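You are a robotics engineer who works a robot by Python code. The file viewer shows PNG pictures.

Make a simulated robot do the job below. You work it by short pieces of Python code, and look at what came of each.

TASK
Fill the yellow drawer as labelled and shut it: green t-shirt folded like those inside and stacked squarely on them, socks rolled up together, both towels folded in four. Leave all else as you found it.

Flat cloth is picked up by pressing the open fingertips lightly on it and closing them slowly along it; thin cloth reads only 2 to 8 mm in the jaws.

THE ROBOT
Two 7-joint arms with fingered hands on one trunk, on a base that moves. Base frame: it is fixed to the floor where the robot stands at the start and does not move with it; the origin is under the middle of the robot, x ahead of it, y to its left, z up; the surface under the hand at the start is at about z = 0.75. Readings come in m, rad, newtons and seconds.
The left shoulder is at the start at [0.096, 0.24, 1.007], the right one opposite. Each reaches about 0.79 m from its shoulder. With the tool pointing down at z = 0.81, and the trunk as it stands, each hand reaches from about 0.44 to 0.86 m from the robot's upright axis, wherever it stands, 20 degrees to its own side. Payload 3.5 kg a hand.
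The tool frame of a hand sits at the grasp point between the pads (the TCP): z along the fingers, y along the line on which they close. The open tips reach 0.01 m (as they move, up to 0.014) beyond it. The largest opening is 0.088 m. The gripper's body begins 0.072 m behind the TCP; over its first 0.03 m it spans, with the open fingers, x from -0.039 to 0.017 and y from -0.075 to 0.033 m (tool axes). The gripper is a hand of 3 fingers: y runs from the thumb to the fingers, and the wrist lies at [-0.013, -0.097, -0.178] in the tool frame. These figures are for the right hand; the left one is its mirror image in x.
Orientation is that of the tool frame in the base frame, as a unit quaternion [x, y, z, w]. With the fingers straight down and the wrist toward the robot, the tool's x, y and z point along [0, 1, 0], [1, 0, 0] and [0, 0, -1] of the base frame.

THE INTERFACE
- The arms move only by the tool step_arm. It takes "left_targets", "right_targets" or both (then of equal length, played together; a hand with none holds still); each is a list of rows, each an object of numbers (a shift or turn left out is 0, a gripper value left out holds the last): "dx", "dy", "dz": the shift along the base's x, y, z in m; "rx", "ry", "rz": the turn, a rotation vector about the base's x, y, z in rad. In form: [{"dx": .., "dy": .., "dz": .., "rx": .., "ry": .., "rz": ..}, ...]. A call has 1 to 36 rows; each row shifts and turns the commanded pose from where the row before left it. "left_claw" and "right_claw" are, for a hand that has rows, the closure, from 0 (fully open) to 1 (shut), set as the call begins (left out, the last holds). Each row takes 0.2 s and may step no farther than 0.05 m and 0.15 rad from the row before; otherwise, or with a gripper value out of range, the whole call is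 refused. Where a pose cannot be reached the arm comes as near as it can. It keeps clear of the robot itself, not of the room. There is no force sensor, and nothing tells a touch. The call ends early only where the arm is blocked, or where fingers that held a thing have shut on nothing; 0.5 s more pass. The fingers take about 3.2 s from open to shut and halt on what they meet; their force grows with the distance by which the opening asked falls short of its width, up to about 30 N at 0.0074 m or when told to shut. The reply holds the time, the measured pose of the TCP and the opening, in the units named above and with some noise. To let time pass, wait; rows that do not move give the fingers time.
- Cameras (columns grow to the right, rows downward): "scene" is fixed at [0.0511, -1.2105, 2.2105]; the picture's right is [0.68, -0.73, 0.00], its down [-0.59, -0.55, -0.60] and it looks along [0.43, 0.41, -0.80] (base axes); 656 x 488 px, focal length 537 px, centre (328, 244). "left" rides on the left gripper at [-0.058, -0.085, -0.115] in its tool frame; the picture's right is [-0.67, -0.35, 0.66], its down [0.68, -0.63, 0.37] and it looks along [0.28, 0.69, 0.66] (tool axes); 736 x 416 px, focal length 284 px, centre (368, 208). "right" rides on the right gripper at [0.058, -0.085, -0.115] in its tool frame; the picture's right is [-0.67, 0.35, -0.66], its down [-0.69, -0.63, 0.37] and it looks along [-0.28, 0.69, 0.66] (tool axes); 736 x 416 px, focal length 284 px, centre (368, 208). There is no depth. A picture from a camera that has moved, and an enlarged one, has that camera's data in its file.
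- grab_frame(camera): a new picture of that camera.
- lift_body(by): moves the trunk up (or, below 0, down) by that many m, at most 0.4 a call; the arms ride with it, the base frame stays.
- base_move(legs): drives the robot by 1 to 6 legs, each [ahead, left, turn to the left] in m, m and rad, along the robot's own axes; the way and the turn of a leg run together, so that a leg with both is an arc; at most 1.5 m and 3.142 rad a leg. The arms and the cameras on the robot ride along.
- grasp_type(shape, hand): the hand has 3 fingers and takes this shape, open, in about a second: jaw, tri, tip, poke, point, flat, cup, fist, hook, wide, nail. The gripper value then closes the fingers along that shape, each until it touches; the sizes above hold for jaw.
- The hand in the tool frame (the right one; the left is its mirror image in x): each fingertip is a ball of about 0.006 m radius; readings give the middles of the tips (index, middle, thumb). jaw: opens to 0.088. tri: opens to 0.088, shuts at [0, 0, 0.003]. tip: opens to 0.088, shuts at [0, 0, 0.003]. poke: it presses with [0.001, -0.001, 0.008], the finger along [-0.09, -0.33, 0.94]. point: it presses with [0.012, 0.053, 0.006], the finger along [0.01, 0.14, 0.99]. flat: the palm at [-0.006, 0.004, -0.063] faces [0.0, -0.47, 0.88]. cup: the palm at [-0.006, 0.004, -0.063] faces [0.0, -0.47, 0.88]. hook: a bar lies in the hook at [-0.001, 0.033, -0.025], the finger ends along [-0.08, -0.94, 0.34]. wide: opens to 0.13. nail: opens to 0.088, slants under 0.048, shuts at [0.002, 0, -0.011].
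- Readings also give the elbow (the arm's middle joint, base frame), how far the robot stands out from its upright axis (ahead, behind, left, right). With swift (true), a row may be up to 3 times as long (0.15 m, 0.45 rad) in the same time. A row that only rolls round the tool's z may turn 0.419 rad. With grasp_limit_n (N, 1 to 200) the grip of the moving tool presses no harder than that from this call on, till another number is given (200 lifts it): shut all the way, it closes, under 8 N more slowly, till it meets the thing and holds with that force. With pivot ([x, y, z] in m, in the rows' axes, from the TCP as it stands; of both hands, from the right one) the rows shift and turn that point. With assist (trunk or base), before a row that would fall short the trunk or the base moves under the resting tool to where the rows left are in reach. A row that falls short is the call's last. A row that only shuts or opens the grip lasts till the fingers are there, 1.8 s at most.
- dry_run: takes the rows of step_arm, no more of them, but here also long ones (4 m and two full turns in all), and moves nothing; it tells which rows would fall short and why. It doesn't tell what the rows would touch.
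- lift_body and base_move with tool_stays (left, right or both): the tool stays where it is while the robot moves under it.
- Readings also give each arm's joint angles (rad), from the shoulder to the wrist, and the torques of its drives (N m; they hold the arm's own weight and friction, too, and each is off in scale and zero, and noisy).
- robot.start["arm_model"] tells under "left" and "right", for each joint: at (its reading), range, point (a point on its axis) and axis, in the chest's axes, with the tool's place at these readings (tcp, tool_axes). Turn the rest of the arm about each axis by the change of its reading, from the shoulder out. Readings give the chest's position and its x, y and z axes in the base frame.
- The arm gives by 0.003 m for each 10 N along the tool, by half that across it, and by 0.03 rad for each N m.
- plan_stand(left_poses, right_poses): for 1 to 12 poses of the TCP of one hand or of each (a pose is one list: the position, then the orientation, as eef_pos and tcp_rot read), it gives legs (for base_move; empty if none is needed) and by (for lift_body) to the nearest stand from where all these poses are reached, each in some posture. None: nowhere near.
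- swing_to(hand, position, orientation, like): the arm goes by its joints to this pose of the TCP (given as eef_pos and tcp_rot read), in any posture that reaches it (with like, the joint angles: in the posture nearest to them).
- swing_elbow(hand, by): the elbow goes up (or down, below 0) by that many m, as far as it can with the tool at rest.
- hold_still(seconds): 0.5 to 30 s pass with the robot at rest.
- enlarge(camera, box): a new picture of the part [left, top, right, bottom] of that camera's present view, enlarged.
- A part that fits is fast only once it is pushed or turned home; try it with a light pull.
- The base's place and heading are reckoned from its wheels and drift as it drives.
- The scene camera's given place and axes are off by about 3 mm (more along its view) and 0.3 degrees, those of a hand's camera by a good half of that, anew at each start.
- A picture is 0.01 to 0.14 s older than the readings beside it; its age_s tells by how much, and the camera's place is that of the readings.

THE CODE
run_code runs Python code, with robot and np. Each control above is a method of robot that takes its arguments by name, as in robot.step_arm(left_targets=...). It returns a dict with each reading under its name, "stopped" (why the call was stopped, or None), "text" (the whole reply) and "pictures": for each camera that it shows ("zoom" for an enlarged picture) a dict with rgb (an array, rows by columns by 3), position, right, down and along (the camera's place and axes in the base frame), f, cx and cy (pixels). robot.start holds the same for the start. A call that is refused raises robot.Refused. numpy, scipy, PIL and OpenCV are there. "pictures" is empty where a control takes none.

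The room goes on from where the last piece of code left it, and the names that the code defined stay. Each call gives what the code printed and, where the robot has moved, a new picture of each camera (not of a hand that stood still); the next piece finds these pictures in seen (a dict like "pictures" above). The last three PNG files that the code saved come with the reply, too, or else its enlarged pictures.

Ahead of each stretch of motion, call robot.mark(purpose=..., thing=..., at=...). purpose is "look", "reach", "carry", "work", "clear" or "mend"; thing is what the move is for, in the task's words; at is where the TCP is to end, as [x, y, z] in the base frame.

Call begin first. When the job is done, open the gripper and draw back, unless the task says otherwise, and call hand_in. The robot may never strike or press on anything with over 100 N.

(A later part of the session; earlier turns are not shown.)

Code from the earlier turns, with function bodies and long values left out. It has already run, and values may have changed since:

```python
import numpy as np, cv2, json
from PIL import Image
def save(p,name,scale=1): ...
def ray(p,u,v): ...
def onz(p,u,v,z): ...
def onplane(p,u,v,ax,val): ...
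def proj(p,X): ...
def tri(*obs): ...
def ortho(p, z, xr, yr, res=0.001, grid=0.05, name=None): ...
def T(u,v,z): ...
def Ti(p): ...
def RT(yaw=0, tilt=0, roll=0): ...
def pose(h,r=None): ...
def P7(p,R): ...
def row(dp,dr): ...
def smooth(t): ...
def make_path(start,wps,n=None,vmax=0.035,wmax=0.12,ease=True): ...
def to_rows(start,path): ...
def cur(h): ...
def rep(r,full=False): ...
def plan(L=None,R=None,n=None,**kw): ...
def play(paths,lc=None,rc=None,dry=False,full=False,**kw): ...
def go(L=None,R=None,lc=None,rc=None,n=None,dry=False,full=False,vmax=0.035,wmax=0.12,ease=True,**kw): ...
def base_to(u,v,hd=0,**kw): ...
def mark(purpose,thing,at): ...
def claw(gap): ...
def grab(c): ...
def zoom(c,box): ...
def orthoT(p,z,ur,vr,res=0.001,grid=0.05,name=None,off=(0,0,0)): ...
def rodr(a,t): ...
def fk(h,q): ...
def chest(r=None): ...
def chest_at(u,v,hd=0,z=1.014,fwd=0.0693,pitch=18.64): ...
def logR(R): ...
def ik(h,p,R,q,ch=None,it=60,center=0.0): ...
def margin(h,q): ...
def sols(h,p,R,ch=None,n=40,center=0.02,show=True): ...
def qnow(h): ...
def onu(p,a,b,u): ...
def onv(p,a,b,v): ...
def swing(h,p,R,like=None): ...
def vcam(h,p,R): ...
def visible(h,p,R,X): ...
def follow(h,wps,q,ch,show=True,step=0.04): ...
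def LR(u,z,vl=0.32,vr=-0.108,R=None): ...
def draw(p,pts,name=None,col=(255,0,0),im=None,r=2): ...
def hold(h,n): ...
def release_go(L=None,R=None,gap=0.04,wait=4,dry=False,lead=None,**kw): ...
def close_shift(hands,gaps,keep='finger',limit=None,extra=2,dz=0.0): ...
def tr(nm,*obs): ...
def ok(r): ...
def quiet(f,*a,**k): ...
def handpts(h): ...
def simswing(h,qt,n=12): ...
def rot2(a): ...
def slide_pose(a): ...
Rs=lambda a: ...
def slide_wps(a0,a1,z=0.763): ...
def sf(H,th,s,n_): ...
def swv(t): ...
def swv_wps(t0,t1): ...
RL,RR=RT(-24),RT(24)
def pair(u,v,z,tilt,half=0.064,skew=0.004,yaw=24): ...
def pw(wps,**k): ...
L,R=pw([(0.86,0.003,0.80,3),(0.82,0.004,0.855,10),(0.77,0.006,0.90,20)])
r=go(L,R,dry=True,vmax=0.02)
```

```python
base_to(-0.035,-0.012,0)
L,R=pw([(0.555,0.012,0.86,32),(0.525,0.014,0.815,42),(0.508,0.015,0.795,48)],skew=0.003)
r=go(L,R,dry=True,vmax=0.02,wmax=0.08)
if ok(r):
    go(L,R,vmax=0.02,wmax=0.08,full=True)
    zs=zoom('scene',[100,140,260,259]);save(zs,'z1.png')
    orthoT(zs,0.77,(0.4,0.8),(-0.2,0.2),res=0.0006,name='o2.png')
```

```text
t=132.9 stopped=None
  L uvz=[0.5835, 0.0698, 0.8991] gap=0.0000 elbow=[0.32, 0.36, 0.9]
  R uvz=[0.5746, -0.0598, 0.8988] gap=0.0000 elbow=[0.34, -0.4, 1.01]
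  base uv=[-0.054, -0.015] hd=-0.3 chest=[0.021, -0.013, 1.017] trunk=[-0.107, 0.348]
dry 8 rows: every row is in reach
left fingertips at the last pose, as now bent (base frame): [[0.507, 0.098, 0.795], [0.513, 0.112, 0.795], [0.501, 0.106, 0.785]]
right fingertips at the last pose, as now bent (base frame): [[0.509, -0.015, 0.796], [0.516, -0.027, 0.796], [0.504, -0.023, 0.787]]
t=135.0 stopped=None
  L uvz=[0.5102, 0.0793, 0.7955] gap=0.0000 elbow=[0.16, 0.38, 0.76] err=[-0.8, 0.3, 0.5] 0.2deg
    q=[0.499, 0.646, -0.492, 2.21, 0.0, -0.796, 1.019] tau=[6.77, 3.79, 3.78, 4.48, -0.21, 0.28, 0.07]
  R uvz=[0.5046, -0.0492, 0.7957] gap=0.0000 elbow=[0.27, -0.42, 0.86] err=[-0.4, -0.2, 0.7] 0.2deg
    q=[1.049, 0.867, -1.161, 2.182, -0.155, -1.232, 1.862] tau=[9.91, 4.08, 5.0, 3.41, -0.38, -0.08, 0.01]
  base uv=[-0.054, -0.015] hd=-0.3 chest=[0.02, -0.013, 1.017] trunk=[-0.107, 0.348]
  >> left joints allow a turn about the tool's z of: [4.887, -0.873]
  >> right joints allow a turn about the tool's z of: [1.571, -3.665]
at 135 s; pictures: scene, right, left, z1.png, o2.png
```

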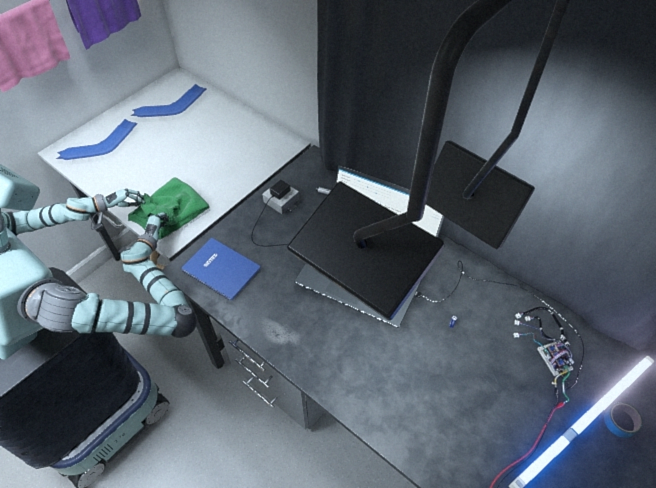

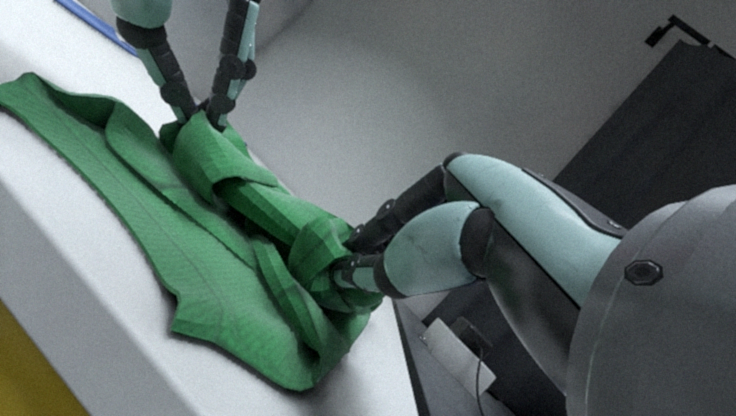

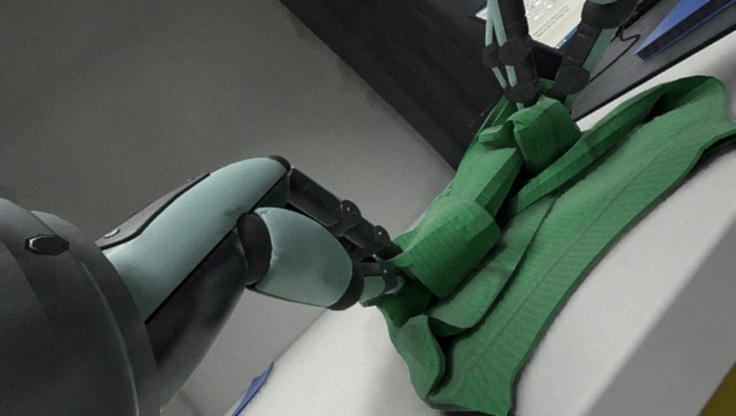

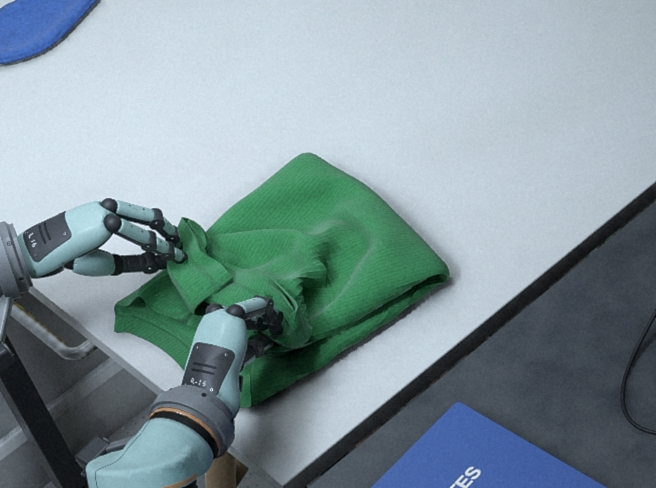

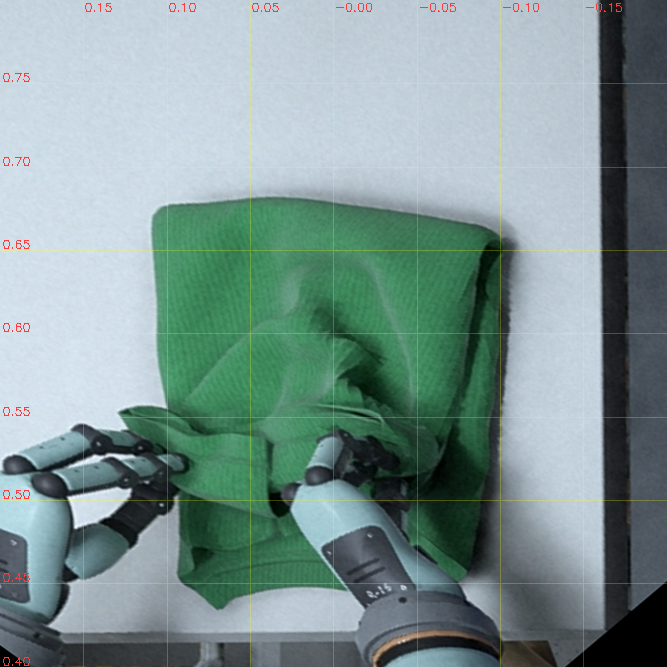

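```python
mark('clear','green t-shirt',T(0.45,0.079,0.79))
L,R=pw([(0.505,0.015,0.797,48)],skew=0.003)
go(L,R,n=5,lc=claw(0.03),rc=claw(0.03))
save(zoom('scene',[120,180,200,240]),'z1.png')
L,R=pw([(0.488,0.015,0.794,36),(0.462,0.015,0.79,24)],skew=0.003)
r=go(L,R,dry=True,vmax=0.012,wmax=0.08)
if ok(r):
    go(L,R,vmax=0.012,wmax=0.08)
    save(zoom('scene',[120,180,200,240]),'z2.png')
```

```text
t=137.0 stopped=None
  L uvz=[0.5073, 0.0793, 0.7975] gap=0.0294 elbow=[0.15, 0.38, 0.76] err=[-0.7, 0.3, 0.5] 0.2deg
  R uvz=[0.5016, -0.0488, 0.7974] gap=0.0307 elbow=[0.27, -0.42, 0.86] err=[-0.4, 0.2, 0.4] 0.2deg
  base uv=[-0.054, -0.015] hd=-0.3 chest=[0.02, -0.013, 1.017] trunk=[-0.107, 0.348]
  >> left joints allow a turn about the tool's z of: [4.887, -0.873]
  >> right joints allow a turn about the tool's z of: [1.571, -3.665]
dry 7 rows: every row is in reach
left fingertips at the last pose, as now bent (base frame): [[0.477, 0.092, 0.795], [0.481, 0.105, 0.796], [0.442, 0.111, 0.779]]
right fingertips at the last pose, as now bent (base frame): [[0.476, -0.01, 0.796], [0.483, -0.023, 0.796], [0.444, -0.033, 0.779]]
t=138.8 stopped=None
  L uvz=[0.4645, 0.0798, 0.7912] gap=0.0294 elbow=[0.2, 0.39, 0.79] err=[-0.5, 0.8, 1.2] 0.4deg
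  R uvz=[0.4582, -0.0486, 0.7906] gap=0.0307 elbow=[0.3, -0.41, 0.89] err=[-0.8, 0.4, 0.6] 0.3deg
  base uv=[-0.054, -0.015] hd=-0.3 chest=[0.02, -0.013, 1.017] trunk=[-0.107, 0.348]
  >> left joints allow a turn about the tool's z of: [5.061, -1.222]
  >> right joints allow a turn about the tool's z of: [1.396, -1.222]
at 139 s; pictures: scene, right, left, z1.png, z2.png
```

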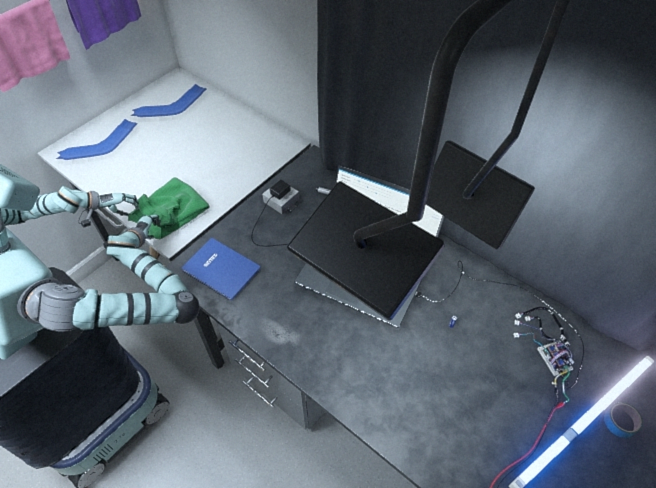

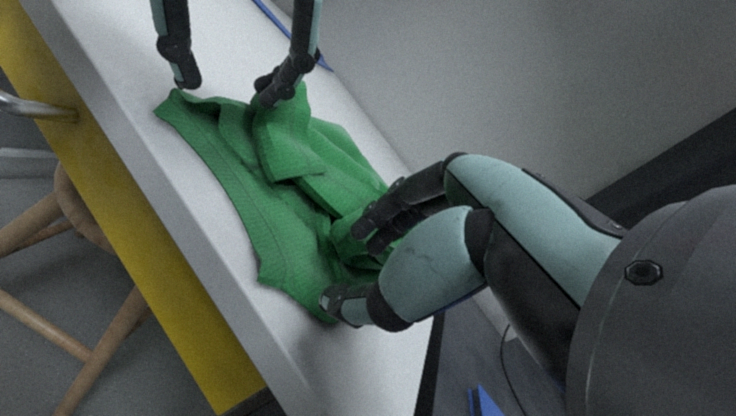

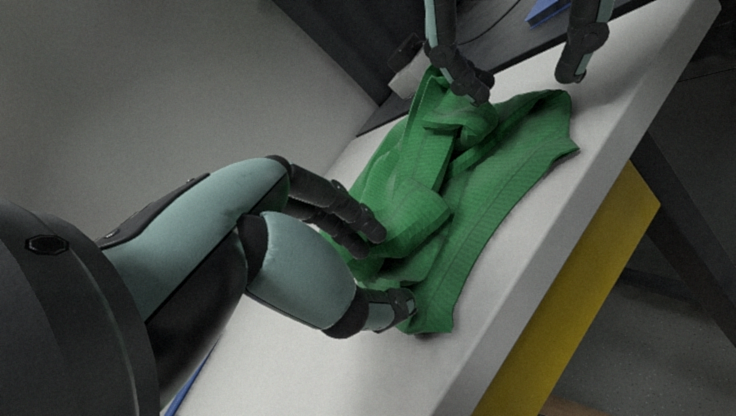

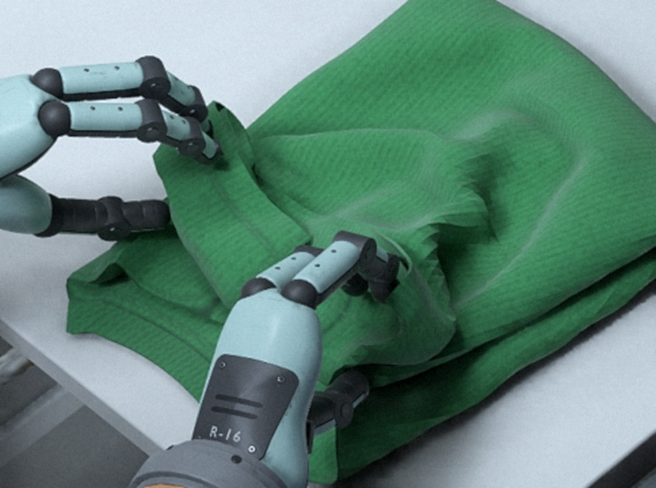

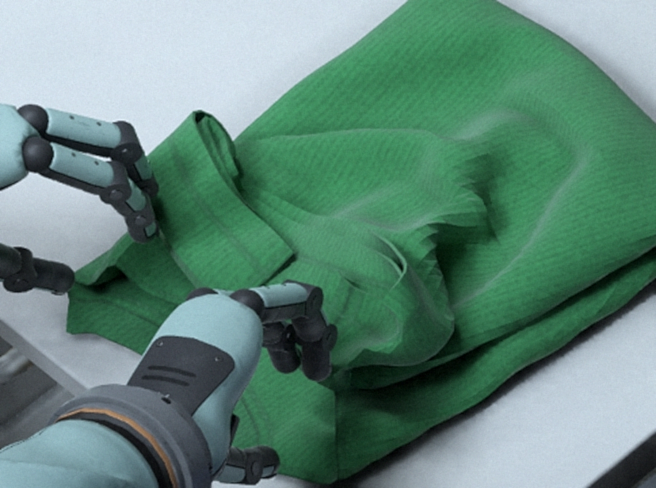

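```python
zs=zoom('scene',[120,170,215,241]);save(zs,'z1.png')
zr=zoom('right',[140,60,420,330]);save(zr,'z2.png')
zl=zoom('left',[320,50,600,340]);save(zl,'z3.png')
```

```text
at 139 s; pictures: z1.png, z2.png, z3.png
```

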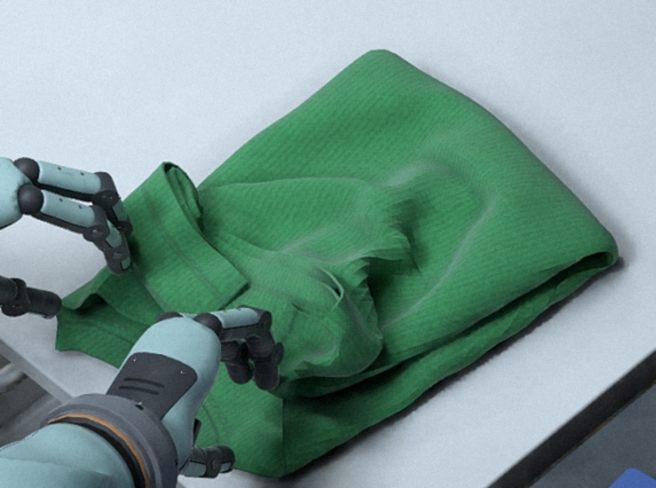

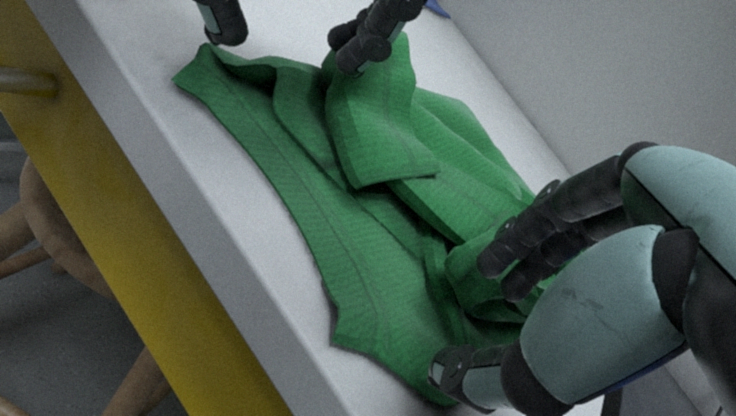

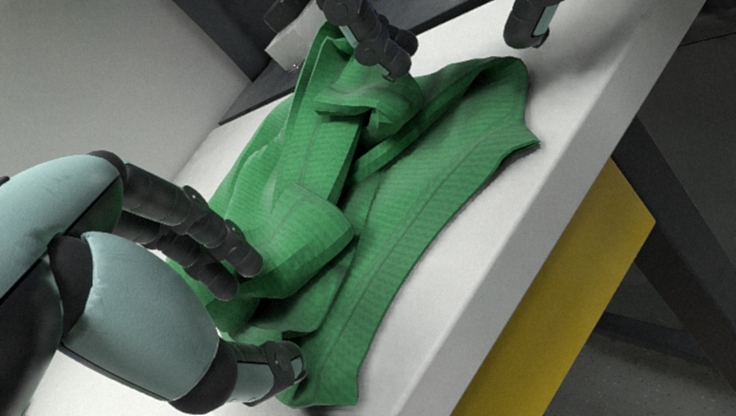

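```python
tr('tail left corner',(zs,165,163),(zr,405,33))
tr('flap1 inner corner',(zs,248,283),(zr,438,175),(zl,292,184))
tr('flap1 inner apex',(zr,356,189),(zl,355,234))
tr('flap2 inner corner',(zs,297,309),(zl,316,98))
tr('tail right top',(zs,343,291),(zl,325,25))
tr('neck pt L',(zs,56,348),(zr,173,81),(zl,357,404))
tr('neck pt R',(zr,333,345),(zl,539,143))
tr('shoulder R',(zs,282,477),(zl,520,60))
tr('shoulder L',(zs,60,305),(zr,207,44))
```

```text
tail left corner [0.5343 0.0933 0.8073] [0.0003, 0.0003]
flap1 inner corner [0.5197 0.0187 0.7829] [0.0001, 0.0021, 0.0022]
flap1 inner apex [0.4839 0.0277 0.7597] [0.0003, 0.0003]
flap2 inner corner [ 0.5197 -0.0257  0.8007] [0.0025, 0.0025]
tail right top [ 0.5291 -0.0585  0.8226] [0.0031, 0.0031]
neck pt L [0.44   0.087  0.7495] [0.0014, 0.0008, 0.0011]
neck pt R [ 0.4335 -0.0278  0.7503] [0.0006, 0.0006]
shoulder R [ 0.46   -0.0708  0.7574] [0.0002, 0.0002]
shoulder L [0.4577 0.1039 0.757 ] [0.0008, 0.0008]
at 139 s; pictures: none, as the robot has not moved
```

```python
mark('mend','green t-shirt hem',T(0.515,0.09,0.798))
k=dict(half=0.077,skew=0.001)
L,R=pw([(0.455,0.014,0.825,18),(0.48,0.013,0.85,5),(0.514,0.012,0.835,0),(0.516,0.012,0.80,0)],**k)
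r=go(L,R,dry=True,vmax=0.02)
if ok(r):
    go(L,R,vmax=0.02,lc=0,rc=0)
    save(zoom('scene',[120,170,215,241]),'z1.png')
```

```text
dry 9 rows: every row is in reach
left fingertips at the last pose, as now bent (base frame): [[0.529, 0.104, 0.796], [0.534, 0.118, 0.797], [0.49, 0.125, 0.797]]
right fingertips at the last pose, as now bent (base frame): [[0.534, -0.023, 0.797], [0.54, -0.035, 0.797], [0.498, -0.047, 0.797]]
t=141.2 stopped=None
  L uvz=[0.5165, 0.0897, 0.8005] gap=0.0868 elbow=[0.29, 0.36, 0.85] err=[-0.5, 0.7, 0.5] 0.2deg
  R uvz=[0.5145, -0.0645, 0.8] gap=0.0809 elbow=[0.34, -0.39, 0.95] err=[-0.5, 0.5, 0.0] 0.2deg
  base uv=[-0.054, -0.015] hd=-0.3 chest=[0.021, -0.013, 1.017] trunk=[-0.107, 0.348]
  >> left joints allow a turn about the tool's z of: [2.269, -1.047]
  >> right joints allow a turn about the tool's z of: [1.047, -2.443]
at 142 s; pictures: scene, right, left, z1.png
```

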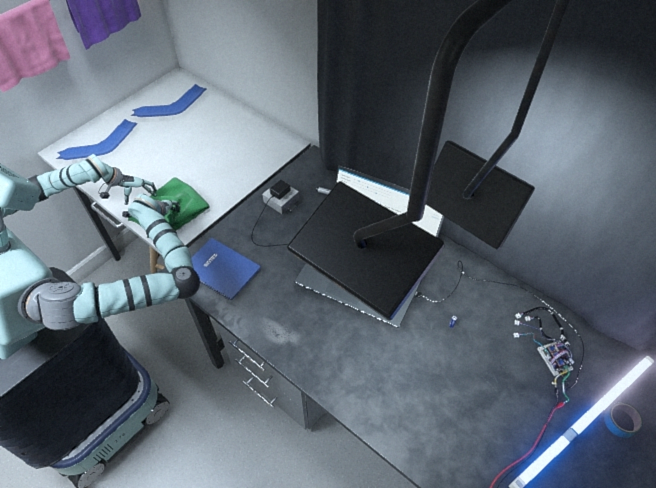

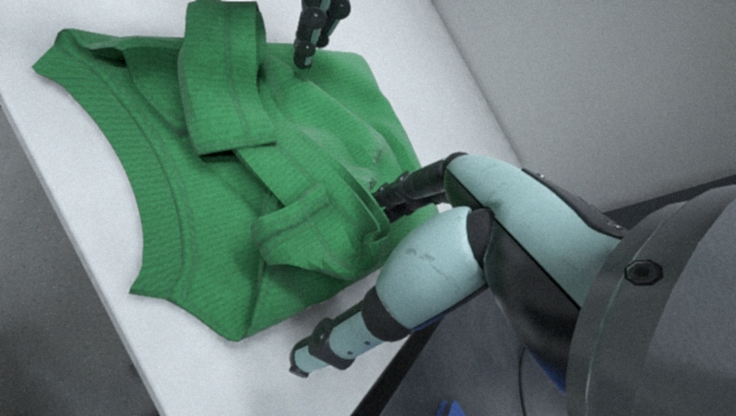

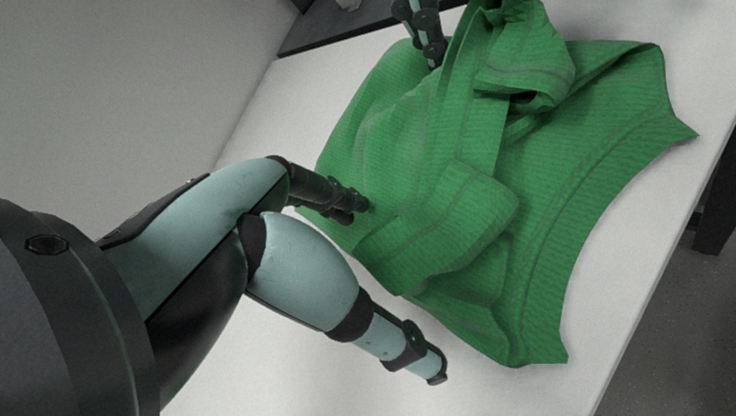

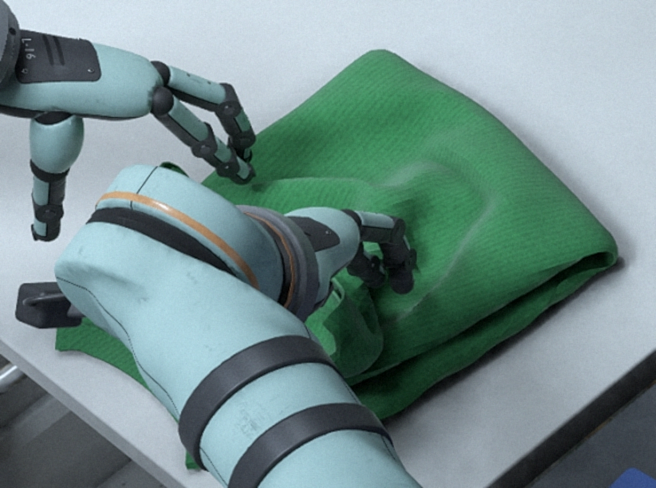

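```python
mark('mend','green t-shirt hem',T(0.41,0.09,0.79))
k=dict(half=0.075,skew=0.001)
L,R=pw([(0.503,0.012,0.793,0),(0.47,0.013,0.797,0),(0.44,0.014,0.795,0),(0.415,0.014,0.788,0)],**k)
r=go(L,R,dry=True,vmax=0.012)
if ok(r):
    go(L,R,vmax=0.012)
    save(zoom('scene',[120,170,215,241]),'z1.png')
```

```text
dry 10 rows: every row is in reach
left fingertips at the last pose, as now bent (base frame): [[0.453, 0.09, 0.785], [0.46, 0.102, 0.785], [0.362, 0.13, 0.787]]
right fingertips at the last pose, as now bent (base frame): [[0.458, -0.012, 0.786], [0.465, -0.024, 0.784], [0.372, -0.061, 0.787]]
t=145.0 stopped=None
  L uvz=[0.4157, 0.0896, 0.7882] gap=0.0868 elbow=[0.26, 0.39, 0.83] err=[-0.3, 0.6, 0.2] 0.4deg
  R uvz=[0.4131, -0.0603, 0.7882] gap=0.0809 elbow=[0.33, -0.4, 0.94] err=[-0.9, 0.7, 0.2] 0.3deg
  base uv=[-0.054, -0.015] hd=-0.3 chest=[0.02, -0.013, 1.017] trunk=[-0.107, 0.348]
  >> left joints allow a turn about the tool's z of: [2.618, -0.524]
  >> right joints allow a turn about the tool's z of: [0.698, -2.793]
at 145 s; pictures: scene, right, left, z1.png
```

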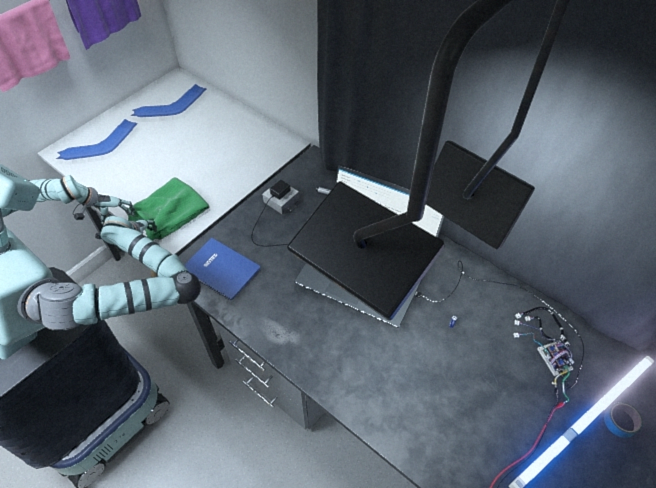

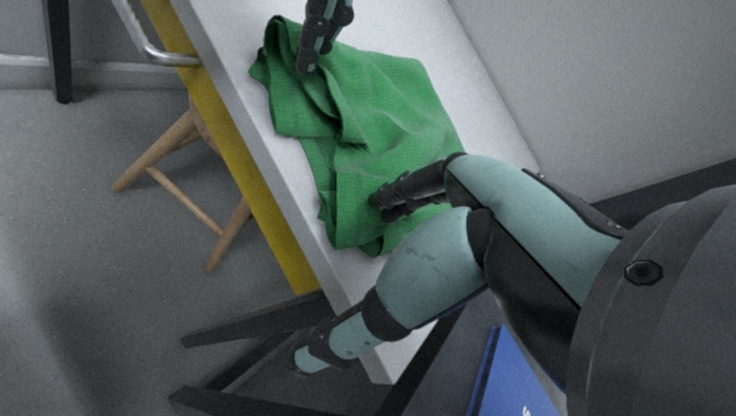

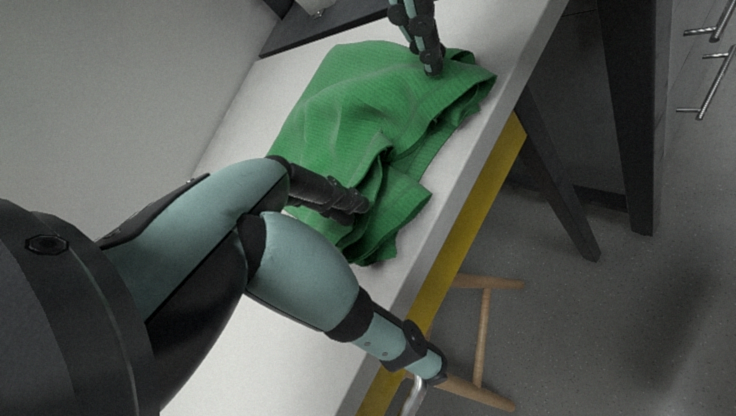

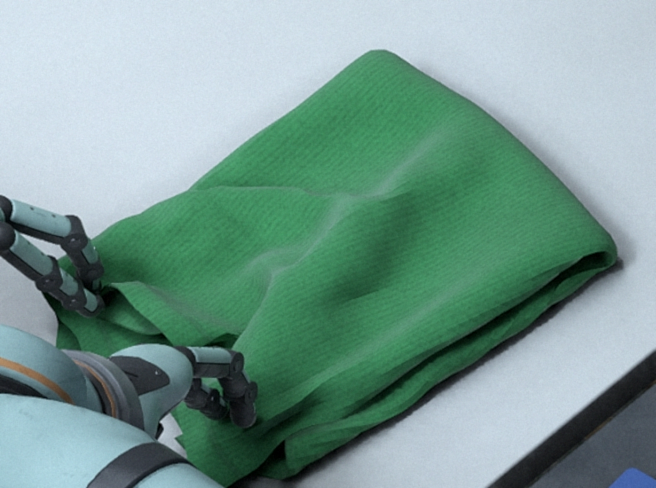

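```python
mark('work','green t-shirt',T(0.48,0.095,0.81))
k=dict(half=0.083,skew=0.001)
L,R=pw([(0.42,0.014,0.812,0),(0.478,0.012,0.812,0)],**k)
go(L,R,vmax=0.02)
pl,pr=grab('left'),grab('right')
a=orthoT(pl,0.765,(0.40,0.72),(-0.13,0.15),res=0.0006,grid=0.02)
b=orthoT(pr,0.765,(0.40,0.72),(-0.13,0.15),res=0.0006,grid=0.02)
Image.fromarray(np.hstack([a,b])).save('o1.png')
```

```text
t=147.3 stopped=None
  L uvz=[0.4786, 0.0958, 0.812] gap=0.0868 elbow=[0.29, 0.37, 0.85] err=[-0.4, 0.8, 0.0] 0.1deg
  R uvz=[0.4767, -0.0707, 0.8125] gap=0.0809 elbow=[0.33, -0.4, 0.96] err=[-0.3, 0.3, 0.5] 0.2deg
  base uv=[-0.054, -0.015] hd=-0.3 chest=[0.021, -0.013, 1.016] trunk=[-0.107, 0.348]
  >> left joints allow a turn about the tool's z of: [2.269, -0.873]
  >> right joints allow a turn about the tool's z of: [1.047, -2.269]
at 148 s; pictures: scene, right, left, o1.png
```

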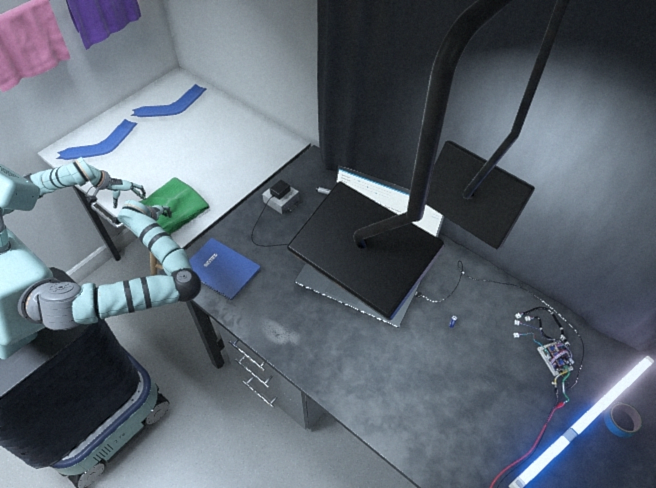

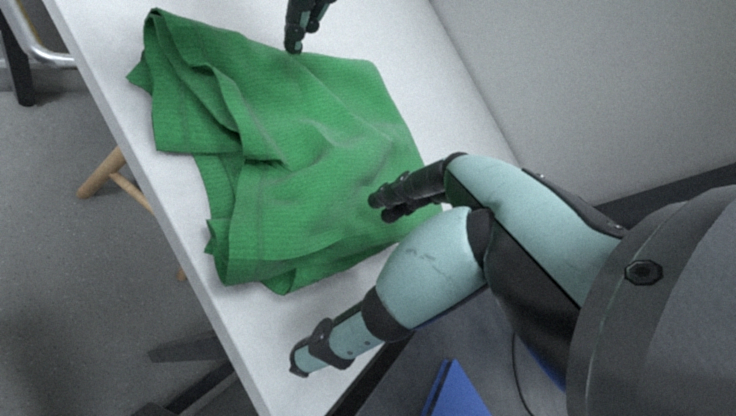

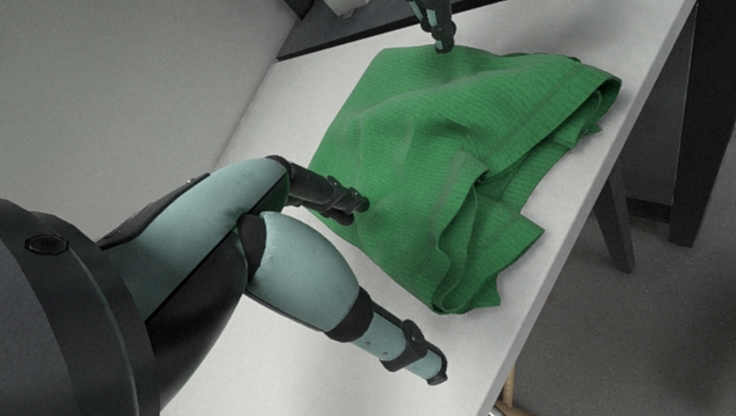

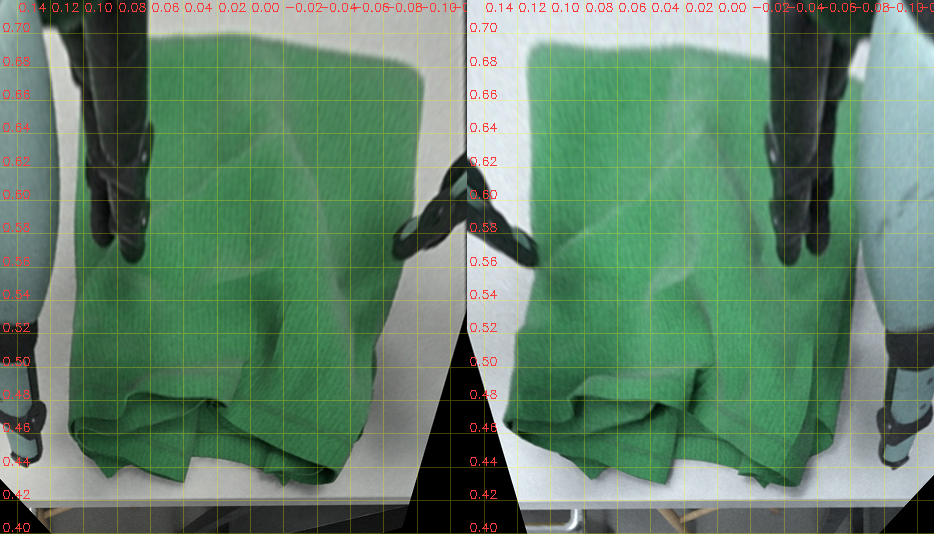

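```python
def fL(u,v,z): return (T(u-0.0457,v+0.0203,z),RL)
def fR(u,v,z): return (T(u-0.042,v-0.0187,z),RR)
mark('work','green t-shirt',fL(0.485,0.078,0.77)[0])
go([fL(0.51,0.072,0.79),fL(0.507,0.072,0.771)],[fR(0.485,-0.026,0.795),fR(0.475,-0.022,0.771)],vmax=0.012,full=True)
go([fL(0.485,0.078,0.7705)],[fR(0.477,-0.046,0.7695)],vmax=0.006,full=True)
save(zoom('scene',[120,170,215,241]),'z1.png')
```

```text
t=150.3 stopped=None
  L uvz=[0.461, 0.093, 0.7718] gap=0.0871 elbow=[0.26, 0.37, 0.82] err=[-0.3, 0.7, 0.8] 0.2deg
    q=[0.888, 0.721, -0.52, 2.21, 1.255, -1.941, 1.3] tau=[9.52, 3.62, 4.49, 2.85, -0.21, 0.12, -0.01]
  R uvz=[0.4324, -0.0398, 0.7712] gap=0.0809 elbow=[0.34, -0.38, 0.93] err=[-0.6, 0.9, 0.2] 0.2deg
    q=[1.396, 0.796, -1.14, 2.197, 1.223, -1.742, 1.759] tau=[11.02, 3.02, 5.54, 2.14, -0.22, 0.04, -0.05]
  base uv=[-0.054, -0.015] hd=-0.3 chest=[0.02, -0.013, 1.017] trunk=[-0.107, 0.348]
  >> left joints allow a turn about the tool's z of: [2.618, -0.698]
  >> right joints allow a turn about the tool's z of: [0.698, -2.793]
t=151.9 stopped=None
  L uvz=[0.4389, 0.0994, 0.7709] gap=0.0871 elbow=[0.25, 0.39, 0.82] err=[-0.4, 1.1, 0.4] 0.4deg
    q=[0.846, 0.754, -0.52, 2.295, 1.265, -1.965, 1.349] tau=[9.2, 3.55, 4.26, 2.52, -0.12, -0.02, 0.05]
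  R uvz=[0.4347, -0.0638, 0.7699] gap=0.0806 elbow=[0.32, -0.4, 0.93] err=[-0.3, 0.9, 0.4] 0.3deg
    q=[1.36, 0.878, -1.115, 2.232, 1.213, -1.686, 1.702] tau=[10.81, 3.54, 5.74, 1.73, -0.29, -0.05, -0.07]
  base uv=[-0.054, -0.015] hd=-0.3 chest=[0.02, -0.013, 1.017] trunk=[-0.107, 0.348]
  >> left joints allow a turn about the tool's z of: [2.793, -0.524]
  >> right joints allow a turn about the tool's z of: [0.873, -2.793]
at 152 s; pictures: scene, right, left, z1.png
```

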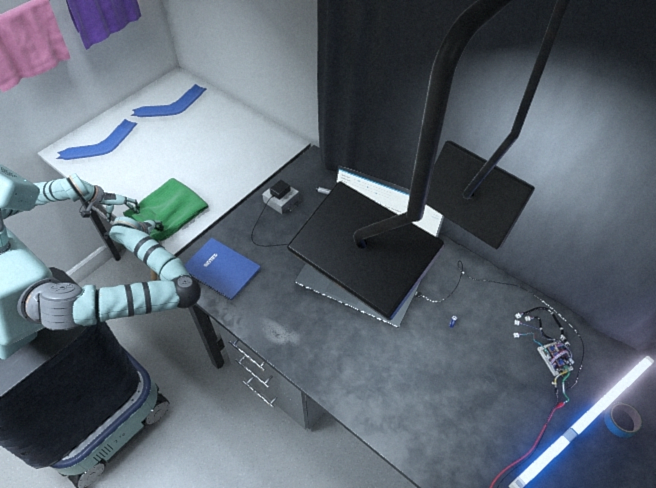

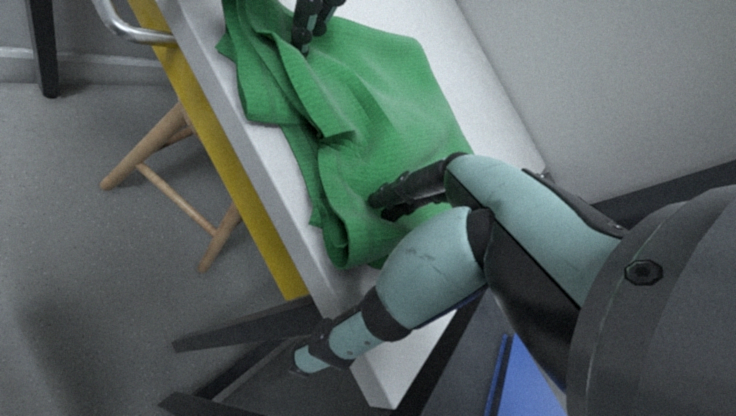

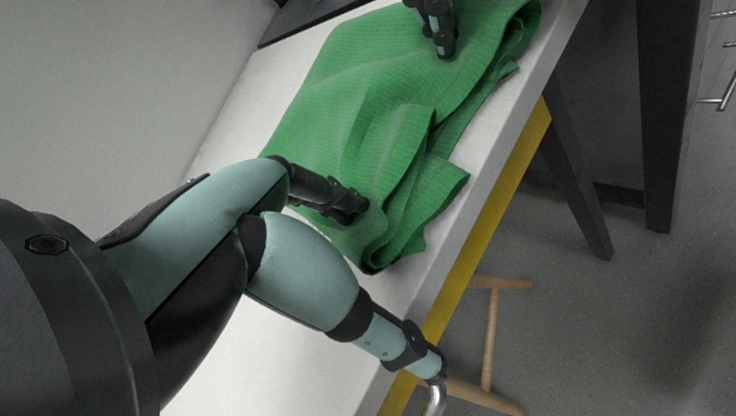

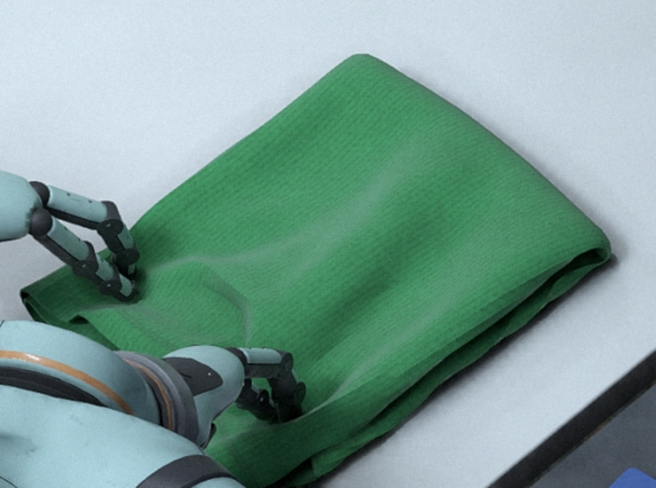

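```python
mark('work','green t-shirt',fL(0.455,0.078,0.769)[0])
go([fL(0.483,0.078,0.769),fL(0.455,0.078,0.769)],[fR(0.475,-0.047,0.768),fR(0.446,-0.048,0.768)],vmax=0.008,full=True)
mark('clear','green t-shirt',fL(0.455,0.078,0.83)[0])
go([fL(0.455,0.078,0.83)],[fR(0.446,-0.048,0.83)],vmax=0.02)
zs=zoom('scene',[115,170,215,245]);save(zs,'z1.png')
pl,pr=grab('left'),grab('right')
a=orthoT(pl,0.76,(0.36,0.72),(-0.13,0.15),res=0.0006,grid=0.02)
b=orthoT(pr,0.76,(0.36,0.72),(-0.13,0.15),res=0.0006,grid=0.02)
Image.fromarray(np.hstack([a,b])).save('o1.png')
```

```text
t=154.1 stopped=None
  L uvz=[0.4088, 0.0996, 0.7694] gap=0.0868 elbow=[0.24, 0.39, 0.82] err=[-0.5, 1.3, 0.4] 0.4deg
    q=[0.798, 0.763, -0.534, 2.402, 1.265, -2.028, 1.431] tau=[7.85, 4.51, 3.79, 2.45, -0.08, -0.03, 0.02]
  R uvz=[0.4036, -0.0663, 0.7683] gap=0.0809 elbow=[0.32, -0.4, 0.93] err=[-0.4, 0.4, 0.3] 0.3deg
    q=[1.342, 0.885, -1.14, 2.339, 1.208, -1.768, 1.812] tau=[11.17, 3.12, 5.24, 1.84, -0.12, -0.01, -0.06]
  base uv=[-0.054, -0.015] hd=-0.3 chest=[0.02, -0.013, 1.017] trunk=[-0.107, 0.348]
  >> left joints allow a turn about the tool's z of: [5.411, -0.524]
  >> right joints allow a turn about the tool's z of: [0.698, -5.411]
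t=155.6 stopped=None
  L uvz=[0.4092, 0.0991, 0.8305] gap=0.0866 elbow=[0.28, 0.39, 0.86] err=[-0.1, 0.8, 0.5] 0.2deg
  R uvz=[0.4033, -0.0663, 0.8309] gap=0.0809 elbow=[0.33, -0.4, 0.98] err=[-0.7, 0.4, 0.9] 0.3deg
  base uv=[-0.054, -0.015] hd=-0.3 chest=[0.02, -0.013, 1.017] trunk=[-0.107, 0.348]
  >> left joints allow a turn about the tool's z of: [2.269, -0.698]
  >> right joints allow a turn about the tool's z of: [0.698, -2.443]
at 157 s; pictures: scene, right, left, z1.png, o1.png
```

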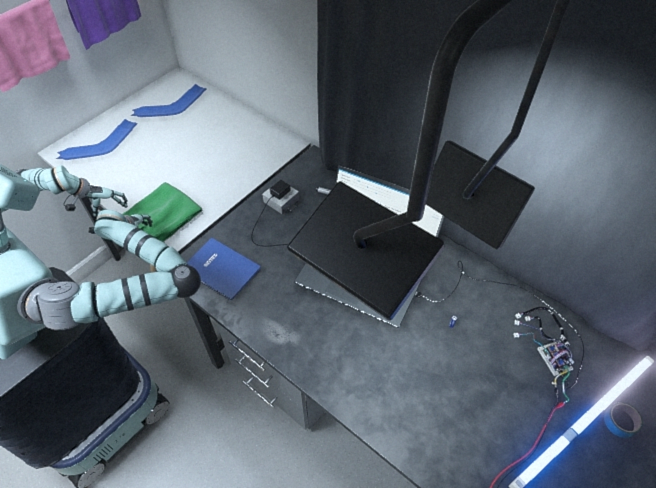

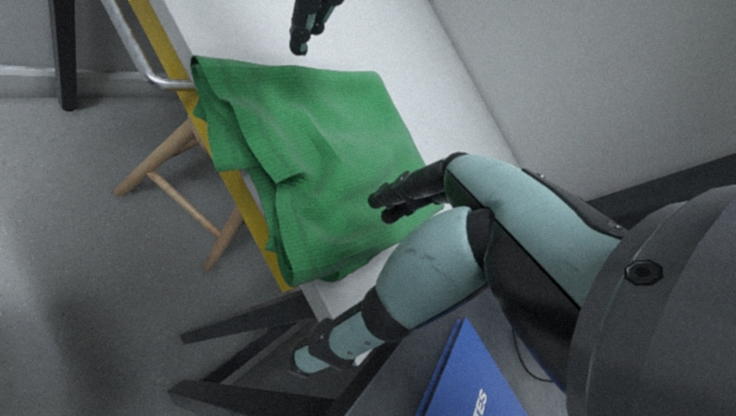

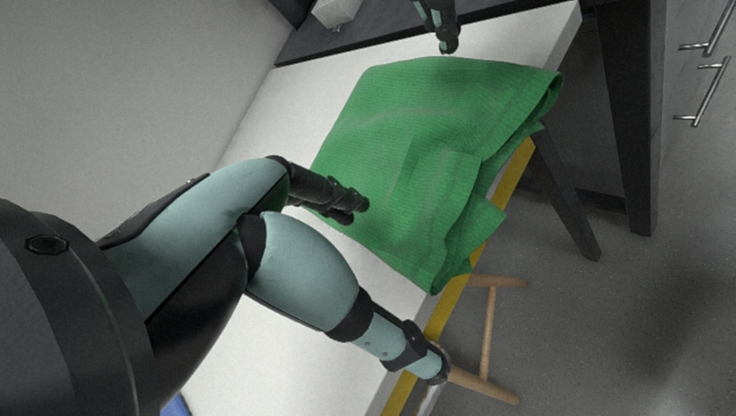

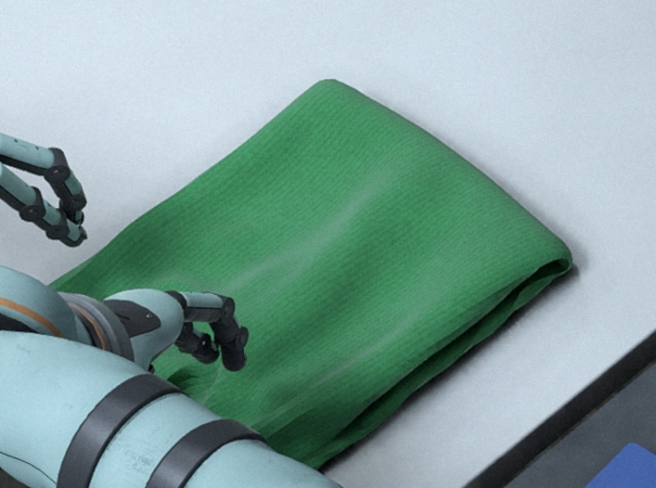

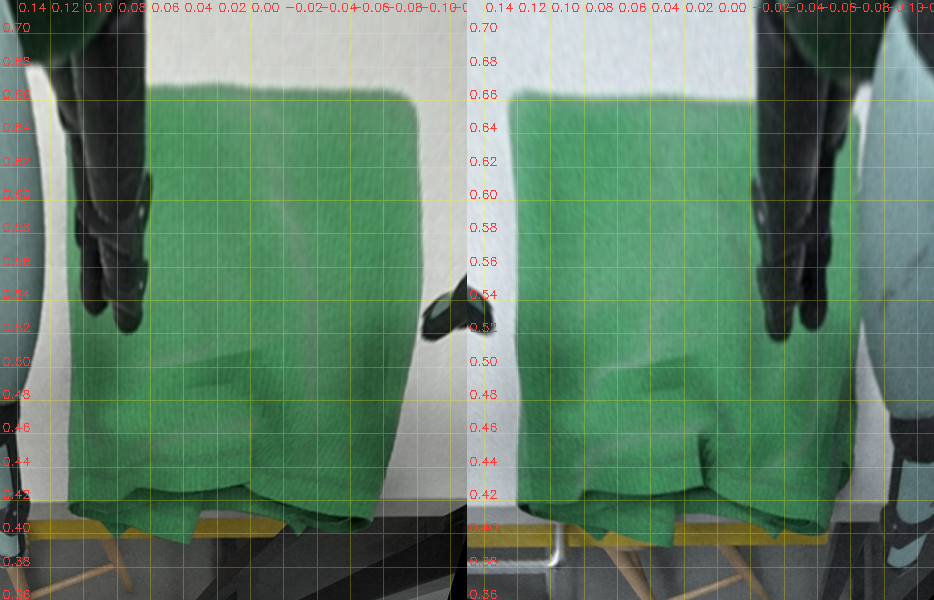

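```python
mark('reach','yellow drawer handle',T(0.43,0.2375,0.665))
base_to(-0.265,-0.01,0)
Rg=RT(0,64);ztl_=Rg.as_matrix()[:,2]
gH=T(0.4345,0.2375,0.6635)
L=[(T(0.28,0.19,0.77),RT(-12,35)),(gH-0.085*ztl_+np.array([0,0,-0.005]),Rg)]
r=go(L=L,dry=True)
r=go(L=L+[(gH,Rg),(gH-T(0.39,0,0),Rg)],dry=True)
```

```text
t=159.7 stopped=None
  L uvz=[0.1933, 0.1096, 0.8299] gap=0.0866 elbow=[0.06, 0.4, 0.86]
  R uvz=[0.1896, -0.0559, 0.8303] gap=0.0809 elbow=[0.12, -0.39, 0.98]
  base uv=[-0.265, -0.008] hd=0.2 chest=[-0.194, -0.007, 1.017] trunk=[-0.107, 0.347]
dry 12 rows: every row is in reach
left fingertips at the last pose, as now bent (base frame): [[0.368, 0.252, 0.738], [0.369, 0.266, 0.739], [0.323, 0.255, 0.65]]
dry 27 rows: every row is in reach
left fingertips at the last pose, as now bent (base frame): [[0.055, 0.235, 0.705], [0.055, 0.25, 0.707], [0.01, 0.238, 0.617]]
at 160 s; pictures: scene, right, left
```

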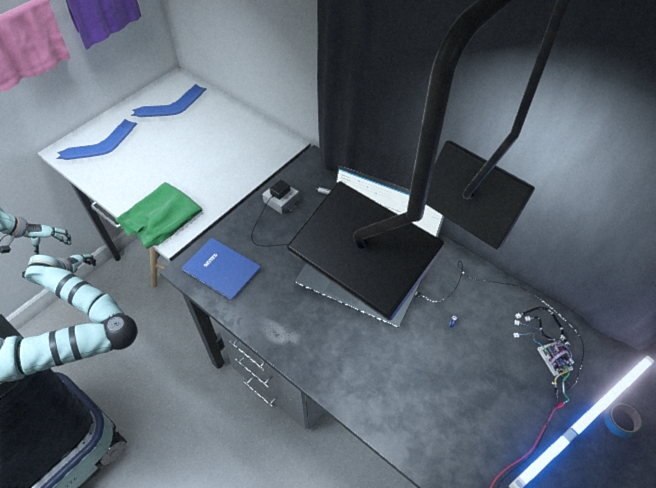

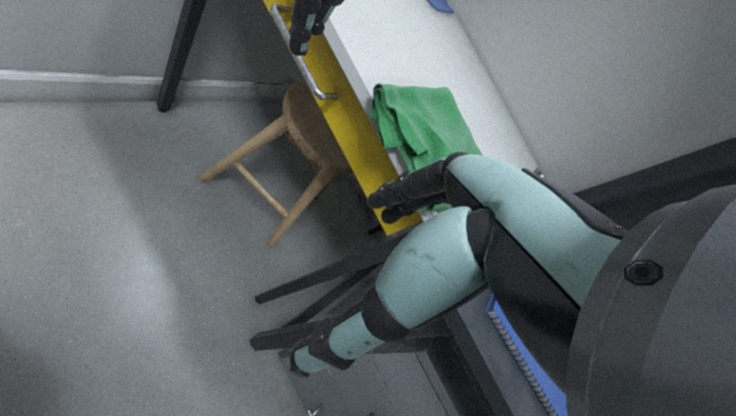

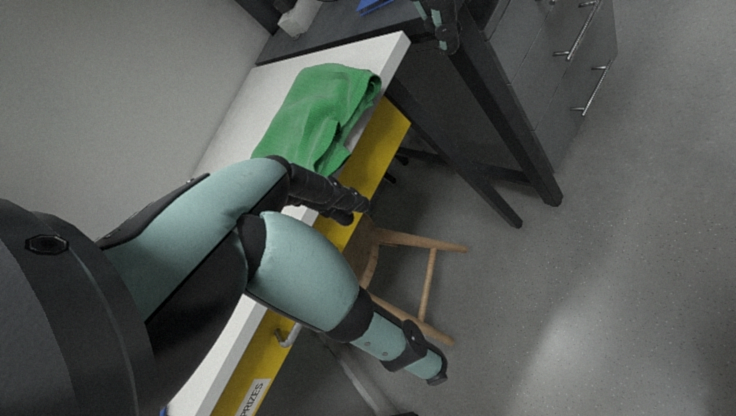

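```python
go(L=L,lc=claw(0.034),full=True)
pl=grab('left')
im=draw(pl,[T(0.431,v,0.668) for v in np.linspace(0.1614,0.3136,9)])
im=draw(pl,[T(0.425,v,0.75) for v in np.linspace(0.0,0.4,17)],im=im,col=(0,255,255),name='o1.png')
save(zoom('scene',[100,190,190,257]),'z1.png')
```

```text
t=165.3 stopped=None
  L uvz=[0.3575, 0.2369, 0.6955] gap=0.0335 elbow=[-0.13, 0.21, 0.7] err=[-0.6, -0.6, -0.3] 0.2deg
    q=[0.325, -0.082, 0.241, 1.646, -0.956, 0.248, 0.761] tau=[6.16, 0.82, -0.25, 6.12, 0.11, 0.3, 0.05]
  R uvz=[0.1891, -0.0559, 0.8308] gap=0.0809 elbow=[0.12, -0.39, 0.98]
    q=[1.506, 0.93, -1.068, 2.375, 1.457, -1.84, 1.873] tau=[10.54, 3.62, 5.37, 0.82, -0.39, 0.02, -0.03]
  base uv=[-0.265, -0.008] hd=0.2 chest=[-0.195, -0.008, 1.018] trunk=[-0.107, 0.347]
  >> left joints allow a turn about the tool's z of: [1.571, 0.0]
at 166 s; pictures: scene, left, o1.png, z1.png
```

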